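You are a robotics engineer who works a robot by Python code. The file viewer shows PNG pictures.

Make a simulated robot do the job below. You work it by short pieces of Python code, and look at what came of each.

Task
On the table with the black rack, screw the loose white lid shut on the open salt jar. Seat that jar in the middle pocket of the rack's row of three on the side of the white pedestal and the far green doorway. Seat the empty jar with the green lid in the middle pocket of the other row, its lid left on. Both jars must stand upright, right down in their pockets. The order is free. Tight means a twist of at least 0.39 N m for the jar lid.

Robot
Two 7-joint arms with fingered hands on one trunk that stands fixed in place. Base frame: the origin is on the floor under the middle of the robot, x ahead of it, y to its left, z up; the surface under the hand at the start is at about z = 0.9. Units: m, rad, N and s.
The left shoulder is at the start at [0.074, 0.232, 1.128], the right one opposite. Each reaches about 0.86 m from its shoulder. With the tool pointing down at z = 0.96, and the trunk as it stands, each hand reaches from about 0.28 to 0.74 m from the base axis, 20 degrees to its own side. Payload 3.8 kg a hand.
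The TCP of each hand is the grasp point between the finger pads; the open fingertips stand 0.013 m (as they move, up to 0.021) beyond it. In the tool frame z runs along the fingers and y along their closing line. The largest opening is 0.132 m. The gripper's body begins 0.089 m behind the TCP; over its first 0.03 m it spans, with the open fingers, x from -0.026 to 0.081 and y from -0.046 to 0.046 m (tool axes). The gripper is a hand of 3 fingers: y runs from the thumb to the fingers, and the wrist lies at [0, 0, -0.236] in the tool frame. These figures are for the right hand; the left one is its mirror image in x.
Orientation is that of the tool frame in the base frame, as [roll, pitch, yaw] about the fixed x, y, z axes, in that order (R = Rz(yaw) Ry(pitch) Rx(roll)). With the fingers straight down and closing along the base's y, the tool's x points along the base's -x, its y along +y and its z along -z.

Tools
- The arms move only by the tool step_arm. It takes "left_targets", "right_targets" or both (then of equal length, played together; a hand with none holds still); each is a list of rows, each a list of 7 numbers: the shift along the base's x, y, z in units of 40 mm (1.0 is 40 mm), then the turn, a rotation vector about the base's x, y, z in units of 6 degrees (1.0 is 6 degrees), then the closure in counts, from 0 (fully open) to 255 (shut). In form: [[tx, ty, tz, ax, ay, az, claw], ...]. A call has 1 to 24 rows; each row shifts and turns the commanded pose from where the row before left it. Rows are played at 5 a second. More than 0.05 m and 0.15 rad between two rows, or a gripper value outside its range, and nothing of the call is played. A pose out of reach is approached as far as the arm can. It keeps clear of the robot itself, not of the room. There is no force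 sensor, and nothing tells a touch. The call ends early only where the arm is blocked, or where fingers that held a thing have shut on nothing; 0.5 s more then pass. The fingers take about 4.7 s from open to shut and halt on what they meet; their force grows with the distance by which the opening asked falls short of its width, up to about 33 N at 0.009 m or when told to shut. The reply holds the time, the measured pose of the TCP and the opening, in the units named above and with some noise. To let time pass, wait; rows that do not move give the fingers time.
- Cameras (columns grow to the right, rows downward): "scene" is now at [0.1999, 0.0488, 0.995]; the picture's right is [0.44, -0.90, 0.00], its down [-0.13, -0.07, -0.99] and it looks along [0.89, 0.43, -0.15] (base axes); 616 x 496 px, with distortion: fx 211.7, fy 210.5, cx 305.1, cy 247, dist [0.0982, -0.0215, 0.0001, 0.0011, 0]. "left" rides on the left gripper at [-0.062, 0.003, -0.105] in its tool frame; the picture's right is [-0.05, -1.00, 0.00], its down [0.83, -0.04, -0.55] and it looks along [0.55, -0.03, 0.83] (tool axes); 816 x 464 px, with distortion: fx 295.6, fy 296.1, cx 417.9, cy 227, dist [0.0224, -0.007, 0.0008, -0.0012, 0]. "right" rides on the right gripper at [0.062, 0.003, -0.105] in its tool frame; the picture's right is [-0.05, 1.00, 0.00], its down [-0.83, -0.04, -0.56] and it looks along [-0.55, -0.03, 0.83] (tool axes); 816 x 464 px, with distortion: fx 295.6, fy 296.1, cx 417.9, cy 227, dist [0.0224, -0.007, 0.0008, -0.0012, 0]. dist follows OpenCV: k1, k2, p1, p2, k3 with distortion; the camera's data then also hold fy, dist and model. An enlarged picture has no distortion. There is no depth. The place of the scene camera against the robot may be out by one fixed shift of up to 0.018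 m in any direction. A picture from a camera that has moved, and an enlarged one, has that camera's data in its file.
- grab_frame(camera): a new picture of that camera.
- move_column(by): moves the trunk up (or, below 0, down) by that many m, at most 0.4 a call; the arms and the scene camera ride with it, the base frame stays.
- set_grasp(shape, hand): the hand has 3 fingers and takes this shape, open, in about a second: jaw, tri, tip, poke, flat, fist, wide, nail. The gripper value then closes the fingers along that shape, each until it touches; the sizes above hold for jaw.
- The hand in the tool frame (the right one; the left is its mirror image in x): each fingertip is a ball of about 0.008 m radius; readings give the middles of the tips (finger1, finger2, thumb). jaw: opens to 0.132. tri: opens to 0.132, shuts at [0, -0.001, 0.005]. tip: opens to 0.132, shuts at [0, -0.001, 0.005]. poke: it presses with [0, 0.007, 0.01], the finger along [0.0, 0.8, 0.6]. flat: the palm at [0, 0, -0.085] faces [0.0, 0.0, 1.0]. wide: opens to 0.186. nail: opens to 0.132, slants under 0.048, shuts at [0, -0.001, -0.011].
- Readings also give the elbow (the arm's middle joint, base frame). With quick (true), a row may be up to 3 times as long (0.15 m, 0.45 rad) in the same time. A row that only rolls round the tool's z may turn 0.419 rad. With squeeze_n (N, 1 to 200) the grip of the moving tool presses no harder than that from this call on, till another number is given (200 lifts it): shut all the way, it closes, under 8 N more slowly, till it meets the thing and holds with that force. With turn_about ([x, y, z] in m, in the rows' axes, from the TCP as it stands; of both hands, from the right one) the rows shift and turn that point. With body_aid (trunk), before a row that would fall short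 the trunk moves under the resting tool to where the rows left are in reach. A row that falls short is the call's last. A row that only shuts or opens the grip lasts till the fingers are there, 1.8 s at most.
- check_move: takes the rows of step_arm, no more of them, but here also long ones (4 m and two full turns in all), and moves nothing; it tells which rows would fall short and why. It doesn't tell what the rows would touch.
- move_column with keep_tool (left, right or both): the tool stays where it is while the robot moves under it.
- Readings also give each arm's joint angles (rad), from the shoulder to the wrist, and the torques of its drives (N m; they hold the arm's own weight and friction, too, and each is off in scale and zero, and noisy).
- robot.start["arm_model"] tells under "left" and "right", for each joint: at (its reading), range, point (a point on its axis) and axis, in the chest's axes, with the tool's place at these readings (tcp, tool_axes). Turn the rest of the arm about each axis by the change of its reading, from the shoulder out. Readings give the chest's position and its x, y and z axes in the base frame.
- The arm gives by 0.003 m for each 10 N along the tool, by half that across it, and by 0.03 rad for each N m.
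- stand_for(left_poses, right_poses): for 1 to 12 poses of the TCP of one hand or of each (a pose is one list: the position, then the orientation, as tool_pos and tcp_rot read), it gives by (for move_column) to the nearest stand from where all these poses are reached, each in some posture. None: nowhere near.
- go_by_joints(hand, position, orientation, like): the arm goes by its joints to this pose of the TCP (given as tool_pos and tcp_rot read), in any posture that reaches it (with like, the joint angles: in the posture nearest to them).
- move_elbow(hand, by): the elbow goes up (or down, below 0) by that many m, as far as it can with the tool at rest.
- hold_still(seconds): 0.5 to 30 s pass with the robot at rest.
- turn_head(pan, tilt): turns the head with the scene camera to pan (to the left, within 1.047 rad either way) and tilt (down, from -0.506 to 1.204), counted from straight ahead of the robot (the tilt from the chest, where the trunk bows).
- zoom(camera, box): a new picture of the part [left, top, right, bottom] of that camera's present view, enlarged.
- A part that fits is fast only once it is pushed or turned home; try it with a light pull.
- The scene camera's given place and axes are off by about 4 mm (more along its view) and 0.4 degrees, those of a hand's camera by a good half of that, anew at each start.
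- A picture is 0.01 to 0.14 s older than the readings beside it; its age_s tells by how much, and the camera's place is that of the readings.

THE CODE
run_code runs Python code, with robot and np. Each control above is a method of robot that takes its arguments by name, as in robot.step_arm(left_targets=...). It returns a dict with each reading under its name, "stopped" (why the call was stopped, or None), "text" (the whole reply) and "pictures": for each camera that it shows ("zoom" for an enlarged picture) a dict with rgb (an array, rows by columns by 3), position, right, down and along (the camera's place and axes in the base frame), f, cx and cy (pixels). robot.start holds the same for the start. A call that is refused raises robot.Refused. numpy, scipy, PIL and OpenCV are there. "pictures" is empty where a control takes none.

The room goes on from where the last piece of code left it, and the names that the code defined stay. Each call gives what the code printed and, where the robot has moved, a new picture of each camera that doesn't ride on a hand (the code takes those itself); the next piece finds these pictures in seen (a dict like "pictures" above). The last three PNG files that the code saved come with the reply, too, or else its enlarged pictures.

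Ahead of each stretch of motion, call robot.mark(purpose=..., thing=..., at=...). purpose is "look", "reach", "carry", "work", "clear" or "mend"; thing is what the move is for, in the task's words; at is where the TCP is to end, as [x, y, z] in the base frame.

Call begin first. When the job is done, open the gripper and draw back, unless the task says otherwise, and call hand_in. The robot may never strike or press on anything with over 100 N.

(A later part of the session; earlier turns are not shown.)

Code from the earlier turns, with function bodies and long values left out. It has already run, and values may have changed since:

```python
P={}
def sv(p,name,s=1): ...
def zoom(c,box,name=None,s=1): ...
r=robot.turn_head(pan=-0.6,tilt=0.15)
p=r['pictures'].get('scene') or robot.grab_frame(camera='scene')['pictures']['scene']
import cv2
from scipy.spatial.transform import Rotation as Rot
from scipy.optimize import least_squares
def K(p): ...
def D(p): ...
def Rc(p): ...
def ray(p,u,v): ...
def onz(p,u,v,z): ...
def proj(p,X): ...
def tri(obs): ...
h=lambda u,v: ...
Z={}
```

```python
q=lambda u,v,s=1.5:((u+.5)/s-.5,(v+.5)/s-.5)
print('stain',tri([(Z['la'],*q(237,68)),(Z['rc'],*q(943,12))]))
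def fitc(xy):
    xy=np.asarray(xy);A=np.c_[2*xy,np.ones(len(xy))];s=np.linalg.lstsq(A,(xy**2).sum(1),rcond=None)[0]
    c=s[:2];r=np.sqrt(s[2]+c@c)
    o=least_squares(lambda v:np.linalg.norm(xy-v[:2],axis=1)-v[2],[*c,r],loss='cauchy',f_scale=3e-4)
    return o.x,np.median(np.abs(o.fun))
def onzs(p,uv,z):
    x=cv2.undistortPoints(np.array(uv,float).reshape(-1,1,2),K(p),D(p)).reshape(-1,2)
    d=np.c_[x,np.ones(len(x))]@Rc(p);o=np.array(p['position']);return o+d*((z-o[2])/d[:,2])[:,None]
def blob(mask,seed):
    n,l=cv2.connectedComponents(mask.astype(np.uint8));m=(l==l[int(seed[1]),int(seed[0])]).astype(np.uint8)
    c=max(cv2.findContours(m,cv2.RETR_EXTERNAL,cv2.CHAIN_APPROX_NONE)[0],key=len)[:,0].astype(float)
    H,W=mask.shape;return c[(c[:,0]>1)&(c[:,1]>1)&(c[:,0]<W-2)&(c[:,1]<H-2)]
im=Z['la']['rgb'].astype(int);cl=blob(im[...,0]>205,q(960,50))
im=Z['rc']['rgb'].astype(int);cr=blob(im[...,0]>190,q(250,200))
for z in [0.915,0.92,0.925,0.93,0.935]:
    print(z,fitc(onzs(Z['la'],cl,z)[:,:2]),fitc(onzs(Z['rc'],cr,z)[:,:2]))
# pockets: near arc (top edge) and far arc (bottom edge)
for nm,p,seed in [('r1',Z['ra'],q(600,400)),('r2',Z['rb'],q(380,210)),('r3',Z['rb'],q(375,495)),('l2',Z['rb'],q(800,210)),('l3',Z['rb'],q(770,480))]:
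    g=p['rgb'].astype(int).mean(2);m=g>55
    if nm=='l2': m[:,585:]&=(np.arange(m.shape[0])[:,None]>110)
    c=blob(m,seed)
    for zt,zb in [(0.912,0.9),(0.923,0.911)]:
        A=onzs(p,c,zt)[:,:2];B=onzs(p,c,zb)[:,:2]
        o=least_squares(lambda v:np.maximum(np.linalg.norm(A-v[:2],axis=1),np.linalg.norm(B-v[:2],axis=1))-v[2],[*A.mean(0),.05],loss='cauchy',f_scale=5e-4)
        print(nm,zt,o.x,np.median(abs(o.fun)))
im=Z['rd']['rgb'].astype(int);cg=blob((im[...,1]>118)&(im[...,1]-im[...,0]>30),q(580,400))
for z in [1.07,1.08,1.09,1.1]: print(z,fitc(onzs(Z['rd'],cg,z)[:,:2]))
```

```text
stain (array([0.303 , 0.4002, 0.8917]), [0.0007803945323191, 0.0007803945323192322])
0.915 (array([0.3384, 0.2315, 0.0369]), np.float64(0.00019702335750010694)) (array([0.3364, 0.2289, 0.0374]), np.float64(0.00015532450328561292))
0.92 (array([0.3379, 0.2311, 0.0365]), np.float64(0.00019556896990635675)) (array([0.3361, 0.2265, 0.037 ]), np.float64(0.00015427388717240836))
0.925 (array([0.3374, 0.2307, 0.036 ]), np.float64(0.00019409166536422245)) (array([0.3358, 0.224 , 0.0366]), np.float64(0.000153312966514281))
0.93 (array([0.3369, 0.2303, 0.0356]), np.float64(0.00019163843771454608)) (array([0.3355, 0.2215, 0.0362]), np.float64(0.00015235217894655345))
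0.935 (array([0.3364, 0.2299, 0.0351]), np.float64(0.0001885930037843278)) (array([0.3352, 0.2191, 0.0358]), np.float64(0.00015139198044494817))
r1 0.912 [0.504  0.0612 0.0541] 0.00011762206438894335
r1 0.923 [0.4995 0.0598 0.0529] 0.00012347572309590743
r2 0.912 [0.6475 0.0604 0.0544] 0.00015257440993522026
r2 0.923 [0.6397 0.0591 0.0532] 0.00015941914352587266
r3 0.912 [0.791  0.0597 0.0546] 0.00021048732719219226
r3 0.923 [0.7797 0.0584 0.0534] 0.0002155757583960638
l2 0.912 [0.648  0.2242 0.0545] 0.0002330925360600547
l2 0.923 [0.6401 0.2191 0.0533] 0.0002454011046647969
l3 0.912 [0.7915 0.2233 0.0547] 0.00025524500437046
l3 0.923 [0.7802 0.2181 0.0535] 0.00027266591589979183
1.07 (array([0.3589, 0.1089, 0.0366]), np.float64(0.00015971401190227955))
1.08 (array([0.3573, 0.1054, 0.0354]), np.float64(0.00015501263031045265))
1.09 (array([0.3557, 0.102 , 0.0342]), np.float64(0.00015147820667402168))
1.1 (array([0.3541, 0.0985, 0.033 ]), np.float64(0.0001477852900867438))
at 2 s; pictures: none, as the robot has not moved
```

```python
S=P['scene']
def azim(p,u,v):
    o,d=ray(p,u,v);return np.arctan2(d[1],d[0])
def elev(p,u,v):
    o,d=ray(p,u,v);return d[2]/np.hypot(d[0],d[1])
# rack thickness from scene zoom
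X=onz(Z['s1a'],*h(793,713),0.923);o,d=ray(Z['s1a'],*h(807,812));t=np.hypot(*(X-o)[:2])/np.hypot(*d[:2]);print('corner',X,'bottom',o+t*d)
for zt in [0.905,0.912,0.918]:
    print(zt,'NR',onz(Z['ra'],*q(214,97),zt),'NL',onz(Z['rd'],*q(1111,534),zt),'FR',onz(Z['rb'],*q(173,638),zt),'FL',onz(Z['rb'],*q(945,611),zt))
print('scene only NR',tri([(S,*h(1036,615)),(Z['s1a'],*h(793,713))]),'FR',tri([(S,*h(890,486)),(Z['s1a'],*h(1069,203))]))
a1,a2=azim(S,*h(515,430)),azim(S,*h(789,430));print('green az',np.degrees([a1,a2,(a1+a2)/2]),'r/d',np.sin((a1-a2)/2))
F=onz(S,*h(650,696),0.911);df=np.hypot(*(F-S['position'])[:2]);s=np.sin((a1-a2)/2);dc=df/(1-s);print('front',F,'dist',dc,'r',dc*s,'c',S['position'][:2]+dc*np.array([np.cos((a1+a2)/2),np.sin((a1+a2)/2)]))
a1,a2=azim(S,*h(541,215)),azim(S,*h(765,200));rl=dc*np.sin((a1-a2)/2);print('lid r',rl,'top',0.084+elev(S,*h(660,128))*(dc-rl),'bot',0.084+elev(S,*h(660,196))*(dc-rl))
a1,a2=azim(S,*h(538,490)),azim(S,*h(643,490));print('salt az',np.degrees((a1+a2)/2),'r/d',np.sin((a1-a2)/2), 'top elev',elev(S,*h(588,320)))
a1,a2=azim(S,*h(296,595)),azim(S,*h(486,570));s=np.sin((a1-a2)/2);F=onz(S,*h(400,635),0.911);df=np.hypot(*(F-S['position'])[:2]);dc=df/(1-s)
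print('white lid r',dc*s,'c',S['position'][:2]+dc*np.array([np.cos((a1+a2)/2),np.sin((a1+a2)/2)]),'h',0.084+elev(S,*h(397,596))*df)
```

```text
corner [ 0.4196 -0.0257  0.923 ] bottom [ 0.4195 -0.0257  0.913 ]
0.905 NR [ 0.4225 -0.0265  0.905 ] NL [0.4237 0.3162 0.905 ] FR [ 0.873  -0.0281  0.905 ] FL [0.8736 0.3135 0.905 ]
0.912 NR [ 0.4208 -0.026   0.912 ] NL [0.422  0.3116 0.912 ] FR [ 0.8647 -0.0277  0.912 ] FL [0.8652 0.3089 0.912 ]
0.918 NR [ 0.4194 -0.0257  0.918 ] NL [0.4205 0.3076 0.918 ] FR [ 0.8575 -0.0273  0.918 ] FL [0.858  0.3049 0.918 ]
scene only NR (array([ 0.4205, -0.0255,  0.9228]), [7.360261745950138e-05, 7.360261745936463e-05]) FR (array([ 0.8496, -0.0281,  0.9229]), [0.0001365700236508376, 0.0001365700236506868])
green az [38.4141  3.6762 21.0452] r/d 0.2985237599548711
front [0.3186 0.0926 0.911 ] dist 0.18045118504653665 r 0.053868966248404336 c [0.3683 0.1136]
lid r 0.04061576040916647 top 0.16719182190691725 bot 0.15078763618097546
salt az 28.600131645521508 r/d 0.12372961990923384 top elev 0.24174118947598602
white lid r 0.039282117665511616 c [0.3384 0.2303] h 0.01676092992043071
at 2 s; pictures: none, as the robot has not moved
```

```python
AM=robot.start['arm_model']
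st=dict(r)
def fk(hand,qv,s=None,pts=False):
    s=s or st;m=AM[hand];R=np.eye(3);t=np.zeros(3);Ps=[]
    for i in range(7):
        a=np.array(m['axis'][i]);p=np.array(m['point'][i]);Ps.append(R@p+t)
        Ri=Rot.from_rotvec(a/np.linalg.norm(a)*(qv[i]-m['at'][i])).as_matrix()
        t=R@(p-Ri@p)+t;R=R@Ri
    C=np.array(s['chest axes']).T;c=np.array(s['chest position'])
    pos=C@(R@np.array(m['tcp'])+t)+c;Rt=C@R@np.array(m['tool_axes']).T
    return (pos,Rt,[C@p+c for p in Ps]) if pts else (pos,Rt)
for hd in ['left','right']:
    o=fk(hd,st[hd+'_joint angles'],pts=True);print(o[0],Rot.from_matrix(o[1]).as_euler('xyz'),o[2][3])
def Rdown(yaw_deg): # azimuth of the tool's y axis (thumb->fingers)
    a=np.radians(yaw_deg);y=np.array([np.cos(a),np.sin(a),0]);z=np.array([0,0,-1.]);return np.c_[np.cross(y,z),y,z]
def Rside(az,pitch=0): # right hand, camera side (+x) up
    a=np.radians(az);p=np.radians(pitch);z=np.array([np.cos(a)*np.cos(p),np.sin(a)*np.cos(p),-np.sin(p)]);y=np.array([np.sin(a),-np.cos(a),0]);return np.c_[np.cross(y,z),y,z]
def ik(hand,pos,R,q0,w=1e-3):
    lo,hi=np.array(AM[hand]['range']).T;q0=np.clip(q0,lo+1e-4,hi-1e-4)
    def f(qv):
        p,Rr=fk(hand,qv);return np.r_[p-pos,0.3*Rot.from_matrix(Rr@R.T).as_rotvec(),w*(qv-q0)]
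    o=least_squares(f,q0,bounds=(lo,hi));return o.x,np.linalg.norm(o.fun[:6])
ql=np.array(st['left_joint angles'])
for nm,pos,yaw in [('A',[.36,.11,1.13],120),('A',[.36,.11,1.065],120),('mid',[.52,.09,1.11],120),('B',[.648,.224,1.10],150),('B',[.648,.224,1.065],150),('up',[.62,.224,1.12],150),('C',[.338,.231,.915],180),('D',[.505,.225,1.09],180)]:
    ql,e=ik('left',np.array(pos),Rdown(yaw),ql);print(nm,ql,round(e,4),fk('left',ql,pts=True)[2][3])
qr=np.array(st['right_joint angles'])
print(Rside(60))
from scipy.spatial.transform import Slerp
R0=fk('right',qr)[1];p0=fk('right',qr)[0]
for az in [60]:
  sl=Slerp([0,1],Rot.from_matrix([R0,Rside(az,10)]))
  for t in np.linspace(0,1,9):
    qr,e=ik('right',p0*(1-t)+t*np.array([.43,.09,1.0]),sl(t).as_matrix(),qr);print(t,qr,round(e,4),fk('right',qr,pts=True)[2][3],fk('right',qr,pts=True)[2][5])
for pos,az in [([.505,.225,.98],60),([.648,.06,.98],40)]:
    qr,e=ik('right',np.array(pos),Rside(az,10),qr);print(qr,round(e,4),fk('right',qr,pts=True)[2][3],fk('right',qr,pts=True)[2][5])
```

```text
[0.2352 0.1944 1.2239] [-3.14   -0.0012 -3.1403] [0.2241 0.4529 1.3097]
[0.3711 0.0005 1.2706] [ 3.1405 -0.0025  3.1407] [ 0.2951 -0.2499  1.362 ]
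A [ 2.4788  1.1627 -1.2881  1.966  -0.899   1.745   0.3845] 0.0 [0.2969 0.3938 1.2966]
A [ 2.3778  1.1789 -1.3342  2.1114 -1.0025  1.6114  0.428 ] 0.0 [0.3069 0.4029 1.2734]
mid [ 2.3772  0.902  -1.4108  1.3721 -1.1284  1.7823 -0.0161] 0.0 [0.3489 0.3235 1.2715]
B [ 2.3104  0.7725 -1.5493  0.587  -1.2663  1.8536 -0.1954] 0.0 [0.3708 0.2886 1.2448]
B [ 2.2552  0.835  -1.5452  0.7436 -1.2592  1.777  -0.1201] 0.0 [0.3708 0.3117 1.2315]
up [ 2.3474  0.8941 -1.5298  0.821  -1.2354  1.8673 -0.066 ] 0.0 [0.3549 0.3234 1.2601]
C [ 2.1536  1.5805 -1.6439  2.4649 -1.3725  1.3316  1.2926] 0.0 [0.2304 0.5023 1.2162]
D [ 2.3603  1.2676 -1.5127  1.5986 -1.1247  1.743   0.8556] 0.0 [0.2941 0.4272 1.2628]
[[ 0.     0.866  0.5  ]
 [ 0.    -0.5    0.866]
 [ 1.     0.    -0.   ]]
0.0 [ 2.7399  0.7294 -1.2901  1.2651  2.3109 -2.007  -0.215 ] 0.0 [ 0.2941 -0.2502  1.363 ] [0.3717 0.0002 1.5069]
0.125 [ 2.6409  0.8363 -1.296   1.4069  2.3848 -1.7859  0.0019] 0.0 [ 0.3096 -0.288   1.3405] [ 0.3984 -0.0325  1.468 ]
0.25 [ 2.5366  0.9543 -1.3053  1.5778  2.4208 -1.5261  0.1909] 0.0 [ 0.3179 -0.3292  1.3147] [ 0.4146 -0.0665  1.4198]
0.375 [ 2.432   1.0713 -1.3264  1.7636  2.421  -1.2325  0.3638] 0.0 [ 0.3183 -0.3688  1.2878] [ 0.4196 -0.0978  1.3634]
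0.5 [ 2.3374  1.1733 -1.3744  1.9518  2.3785 -0.9055  0.5399] 0.0 [ 0.3126 -0.4019  1.2634] [ 0.4135 -0.1229  1.3007]
0.625 [ 2.2893  1.242  -1.4962  2.1296  2.2644 -0.5335  0.7604] 0.0 [ 0.305  -0.4226  1.2489] [ 0.3976 -0.1386  1.2344]
0.75 [ 2.0835  1.2411 -1.4426  2.2797  1.5026 -0.2981  1.5721] 0.0 [ 0.3161 -0.4336  1.2051] [ 0.3738 -0.1427  1.1671]
0.875 [ 1.5091  1.0537 -0.9818  2.3747  0.7608 -0.5903  2.1826] 0.0 [ 0.3319 -0.4298  1.0621] [ 0.3448 -0.1337  1.1017]
1.0 [ 1.1783  0.797  -0.8594  2.4057  0.3218 -0.8036  2.3996] 0.0 [ 0.3086 -0.3943  0.944 ] [ 0.3136 -0.1115  1.0409]
[ 1.3765  0.4127 -0.9705  1.8695  0.2649 -0.6931  2.3464] 0.0 [ 0.353  -0.2623  0.9403] [0.3886 0.0235 1.0209]
[ 1.2869  0.6642 -0.7976  1.8068  0.2557 -0.6681  2.3902] 0.0 [ 0.3373 -0.3482  0.9504] [ 0.4697 -0.0896  1.0209]
at 2 s; pictures: none, as the robot has not moved
```

```python
from scipy.interpolate import CubicSpline, PchipInterpolator
from scipy.spatial.transform import RotationSpline
def pose(hd,s=None):
    s=s or st;return np.array(s[hd+'_tool_pos']),Rot.from_euler('xyz',s[hd+'_tcp_rot']).as_matrix()
cmd={hd:[*pose(hd),0.] for hd in ['left','right']}
def cnt(gap): return float(np.clip(255*(1-gap/0.132),0,255))
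def prof(n,a=0.25):
    t=(np.arange(n)+.5)/n;v=np.minimum(1,np.minimum(t,1-t)/a) if a>0 else np.ones(n);return np.cumsum(v)/v.sum()
def path(hd,wps,n=None,a=0.25,vl=0.035,va=0.135,knots=None):
    W=[cmd[hd]]
    for w in wps:
        W.append([np.array(w[0],float) if w[0] is not None else W[-1][0], w[1] if w[1] is not None else W[-1][1], w[2] if len(w)>2 and w[2] is not None else W[-1][2]])
    d=[max(np.linalg.norm(b[0]-a_[0])/vl,Rot.from_matrix(b[1]@a_[1].T).magnitude()/va,0.3) for a_,b in zip(W,W[1:])]
    s=np.r_[0,np.cumsum(d)]
    if n is None: n=max(1,int(np.ceil(s[-1]/(1-a))))
    s=s/s[-1] if knots is None else np.array(knots,float)
    ps=PchipInterpolator(s,[w[0] for w in W]);sl=Slerp(s,Rot.from_matrix([w[1] for w in W]))
    u=np.clip(prof(n,a),0,1)
    return [[ps(t),sl(t).as_matrix(),float(np.interp(t,s,[w[2] for w in W]))] for t in u]
def rows(hd,seq):
    out=[];p,R,_=cmd[hd]
    for p2,R2,g in seq:
        out.append([*map(float,(p2-p)/0.04),*map(float,np.degrees(Rot.from_matrix(R2@R.T).as_rotvec())/6),float(round(g))]);p,R=p2,R2
    return out
def mx(rw): a=np.array(rw);return len(a),round(np.linalg.norm(a[:,:3],axis=1).max()*.04,4),round(np.radians(np.linalg.norm(a[:,3:6],axis=1).max()*6),4)
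def chk(left=None,right=None):
    kw={}
    for hd,sq in [('left',left),('right',right)]:
        if sq: kw[hd+'_targets']=rows(hd,sq);print(hd,mx(kw[hd+'_targets']))
    r=robot.check_move(**kw);print(r['text']);return r
def show(hds=('left','right')):
    for hd in hds:
        p,R=pose(hd)
        print(hd,'pos',p,'err mm',np.round((p-cmd[hd][0])*1e3,1),'rot err deg',np.round(np.degrees(Rot.from_matrix(R@cmd[hd][1].T).as_rotvec()),2),'gap',st[hd+'_finger_gap'])
        print('  q',st[hd+'_joint angles'],'tau',st[hd+'_joint torques'],'elbow',st[hd+'_elbow']);print('  tips',st[hd+'_fingertips'])
    print('t',st['time'],'chest',st['chest position'],'stopped',st['stopped'])
def go(left=None,right=None,quiet=False,**kw):
    global st
    hs=[]
    for hd,sq in [('left',left),('right',right)]:
        if sq: kw[hd+'_targets']=rows(hd,sq);hs.append((hd,sq))
    r=robot.step_arm(**kw);st=dict(r)
    for hd,sq in hs: cmd[hd]=list(sq[-1])
    if r['stopped']: print('STOPPED',r['text'])
    if not quiet: show([x[0] for x in hs])
    return r
st0=dict(st)
L=path('left',[([.30,.17,1.20],Rdown(115),20),([.362,.112,1.125],Rdown(140),cnt(.108))],n=22,knots=[0,.55,1])
Rr=path('right',[([.42,-.07,1.16],Slerp([0,1],Rot.from_matrix([cmd['right'][1],Rside(65,25)]))(.5).as_matrix(),0),([.47,-.07,1.03],Rside(65,25),0)],n=22,knots=[0,.5,1])
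chk(L,Rr)
```

```text
left (22, np.float64(0.017), np.float64(0.0586))
right (22, np.float64(0.0184), np.float64(0.133))
every row is in reach
left fingertips at the last pose, as now bent (base frame): [[0.313, 0.169, 1.121], [0.298, 0.15, 1.121], [0.42, 0.064, 1.122]]
right fingertips at the last pose, as now bent (base frame): [[0.542, -0.093, 1.038], [0.537, -0.102, 1.016], [0.404, -0.036, 1.028]]
at 2 s; pictures: scene
```

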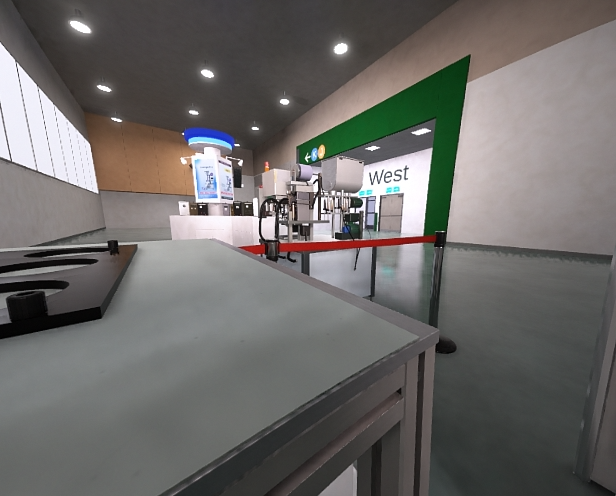

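```python
robot.mark(purpose="reach",thing="empty jar with the green lid",at=[.362,.112,1.125])
st=dict(robot.turn_head(pan=0.3,tilt=0.0))
Rr=path('right',[([.42,-.06,1.20],Slerp([0,1],Rot.from_matrix([cmd['right'][1],Rside(65,25)]))(.5).as_matrix(),0),([.47,-.08,1.10],Rside(65,25),0)],n=22,knots=[0,.5,1])
go(L,Rr)
LOG=[]
def grab(c,name=None,s=2):
    r=robot.grab_frame(camera=c);p=r['pictures'][c];p['cam']=c;p['st']={k:v for k,v in st.items() if k not in('pictures','text')}
    if name: sv(p,name,s)
    return p
def zoom(c,box,name=None,s=1.5):
    r=robot.zoom(camera=c,box=[int(round(b)) for b in box]); p=r['pictures']['zoom'];p['cam']=c;p['st']={k:v for k,v in st.items() if k not in('pictures','text')}
    if name: sv(p,name,s)
    return p
for c in ['scene','left','right']: P[c+'2']=grab(c,c+'.png')
```

```text
left pos [0.3635 0.1115 1.1256] err mm [ 1.5 -0.5  0.6] rot err deg [0.1  0.03 0.11] gap 0.11
  q [2.512, 1.182, -1.358, 1.979, -0.897, 1.707, 0.703] tau [11.26, 1.05, 4.23, -3.79, 0.02, -0.04, -0.07] elbow [0.2895, 0.398, 1.3034]
  tips [[-0.0119, 0.063, 0.0057], [0.0118, 0.0612, 0.0054], [0.0003, -0.0639, 0.0047]]
right pos [ 0.4709 -0.0811  1.1011] err mm [ 0.9 -1.1  1.1] rot err deg [-0.16 -0.02 -0.04] gap 0.1319
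  q [2.185, 1.674, -1.581, 2.274, 2.168, -0.347, 1.26] tau [9.05, -1.42, 7.01, -2.59, 0.05, 0.77, -0.06] elbow [0.2027, -0.5148, 1.2201]
  tips [[0.0114, 0.0737, 0.0051], [-0.0124, 0.0741, 0.0056], [0.0, -0.0749, 0.0044]]
t 8.1 chest [0.0318, -0.0009, 1.1075] stopped None
at 8 s; pictures: scene, scene.png, left.png, right.png
```

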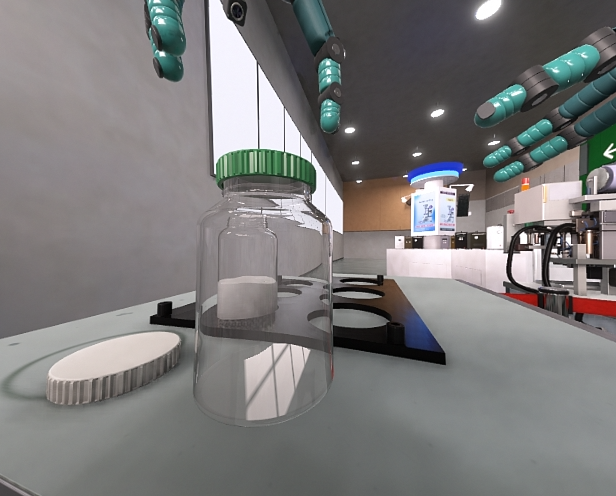

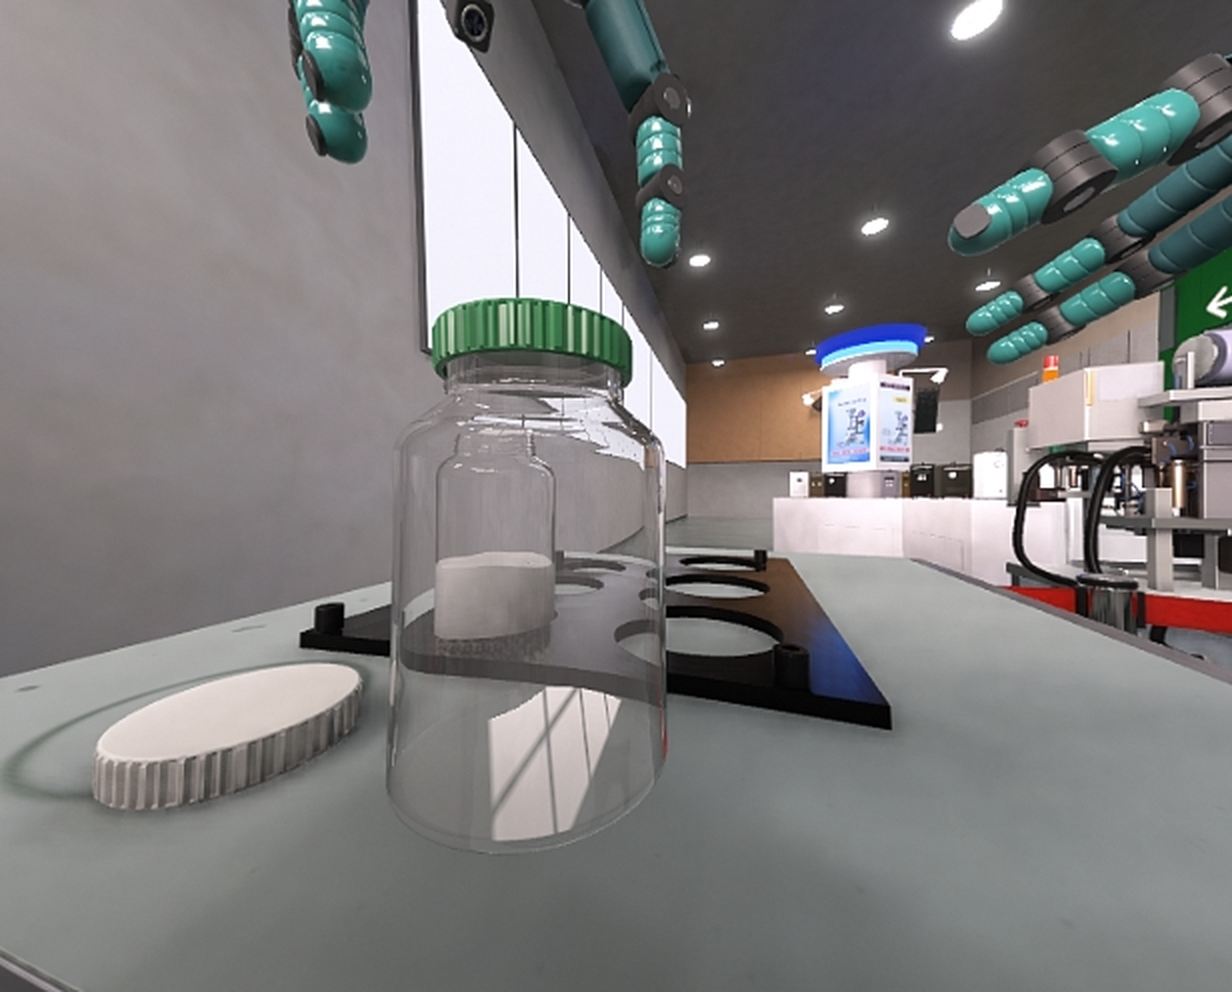

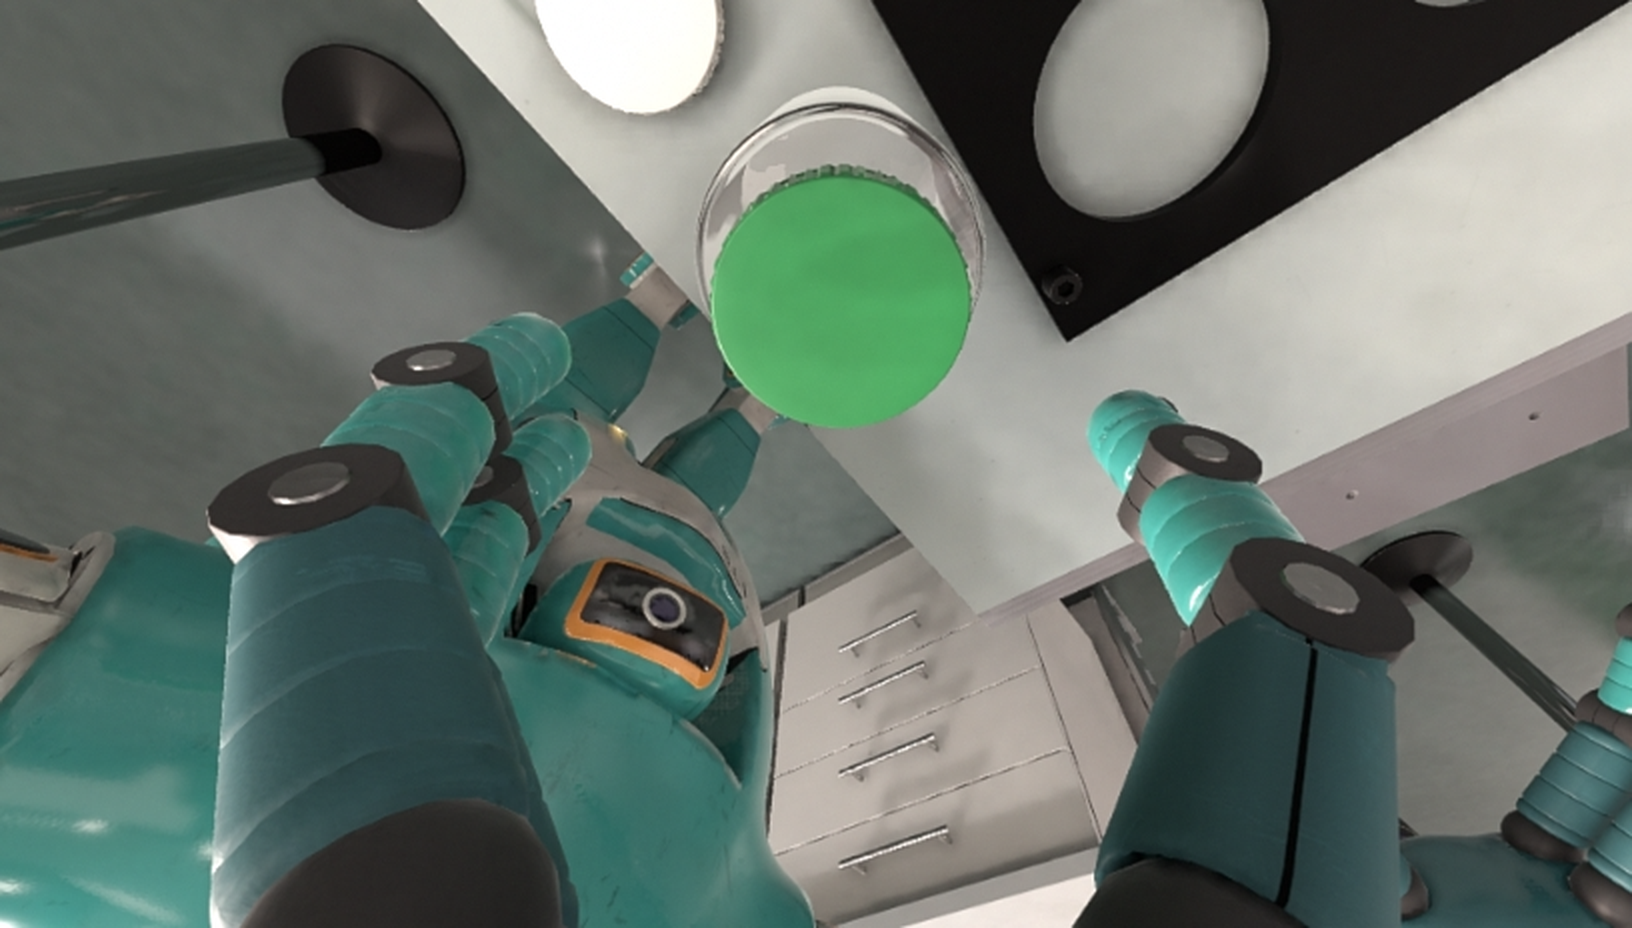

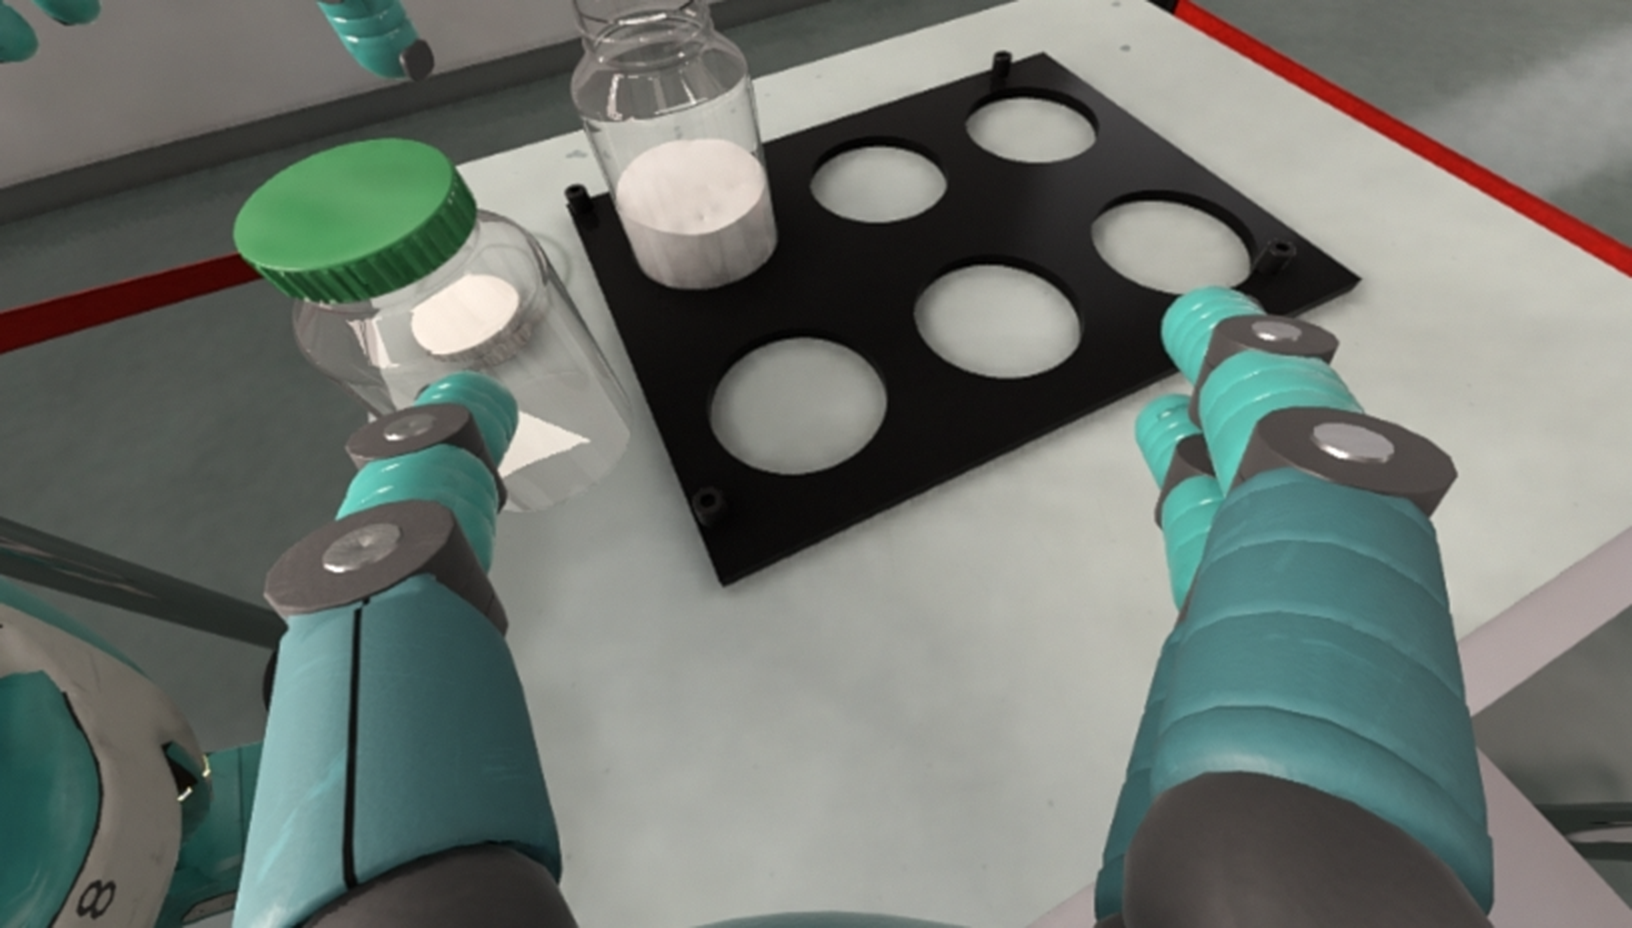

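```python
Z['l2a']=zoom('left',[330,30,650,225],'z1.png')
Z['r2a']=zoom('right',[270,10,700,305],'z2.png',2)
Z['r2b']=zoom('right',[100,50,330,200],'z3.png')
Z['l2b']=zoom('left',[250,0,400,80])
Z['l2c']=zoom('left',[480,0,680,120])
Z['r2c']=zoom('right',[395,35,565,125])
Z['r2d']=zoom('right',[440,85,640,200])
Z['r2e']=zoom('right',[330,155,470,245])
```

```text
at 8 s; pictures: z1.png, z2.png, z3.png
```

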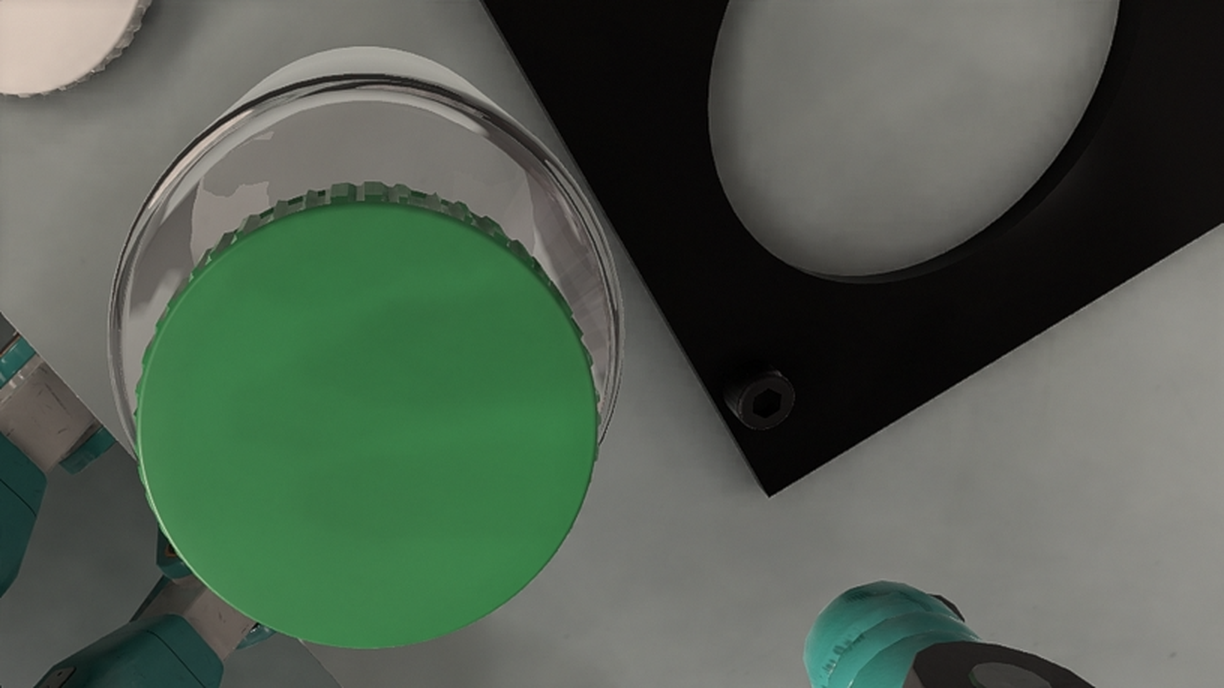

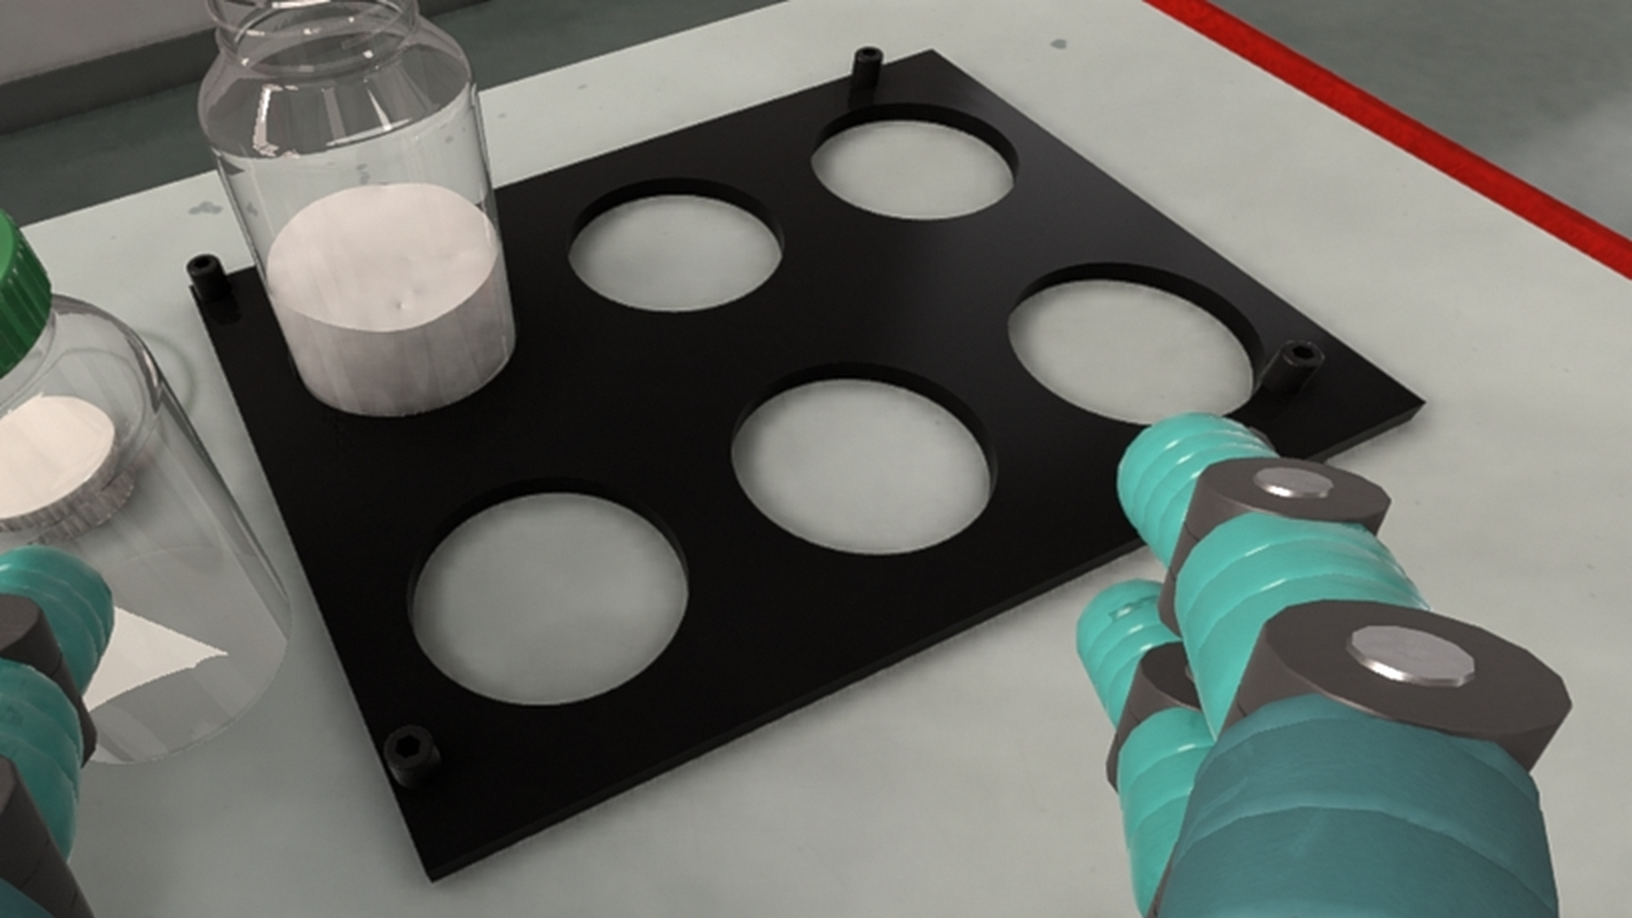

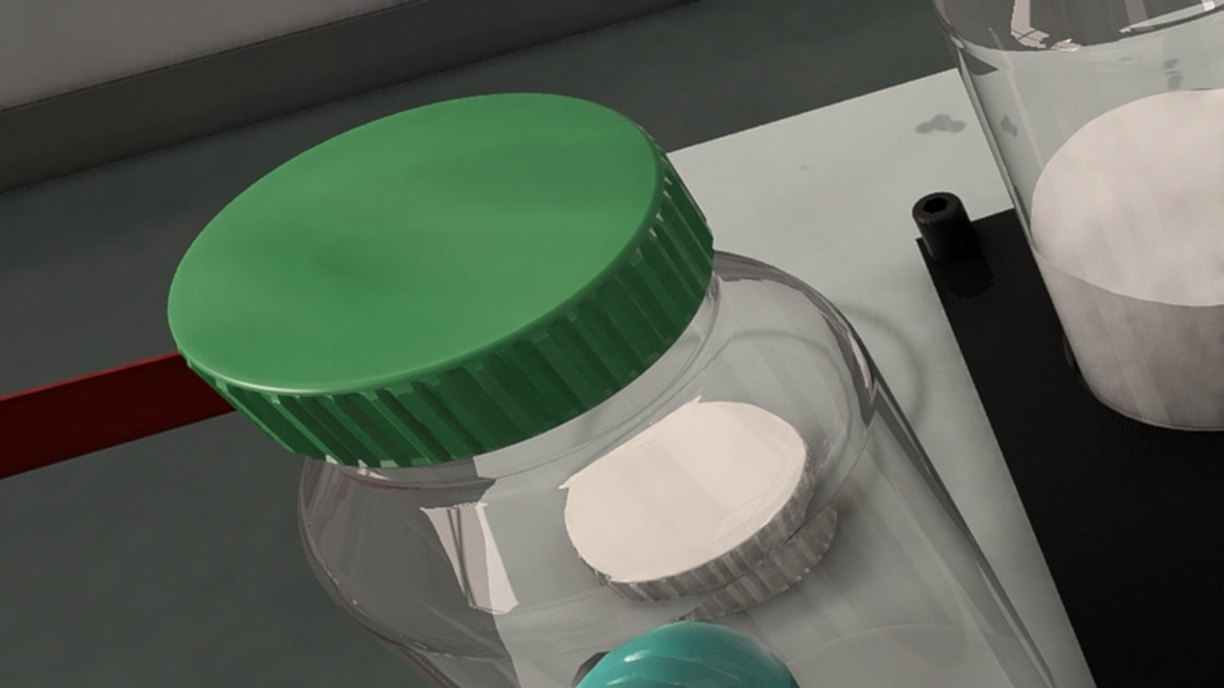

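```python
Z['s2a']=zoom('scene',[135,260,460,380],'z4.png',2.5)
Z['s2b']=zoom('scene',[135,20,360,210],'z5.png',2)
Z['s2c']=zoom('scene',[460,70,580,200],'z6.png',2)
def tipsW(hd,s=None):
    s=s or st;p,R=pose(hd,s);return np.array(s[hd+'_fingertips'])@R.T+p
print(proj(Z['s2b'],tipsW('left'))*2+.5,proj(Z['s2c'],tipsW('right'))*2+.5)
print(P['scene2']['position'],P['scene2']['along'])
```

```text
[[ 223.0624  352.8654]
 [ 254.0555  229.2412]
 [1064.9741  586.02  ]] [[413.2136 761.5083]
 [491.7558 885.2148]
 [377.6311 466.2849]]
[0.2039 0.0321 1.0127] [0.9555 0.2949 0.0011]
at 8 s; pictures: z4.png, z5.png, z6.png
```

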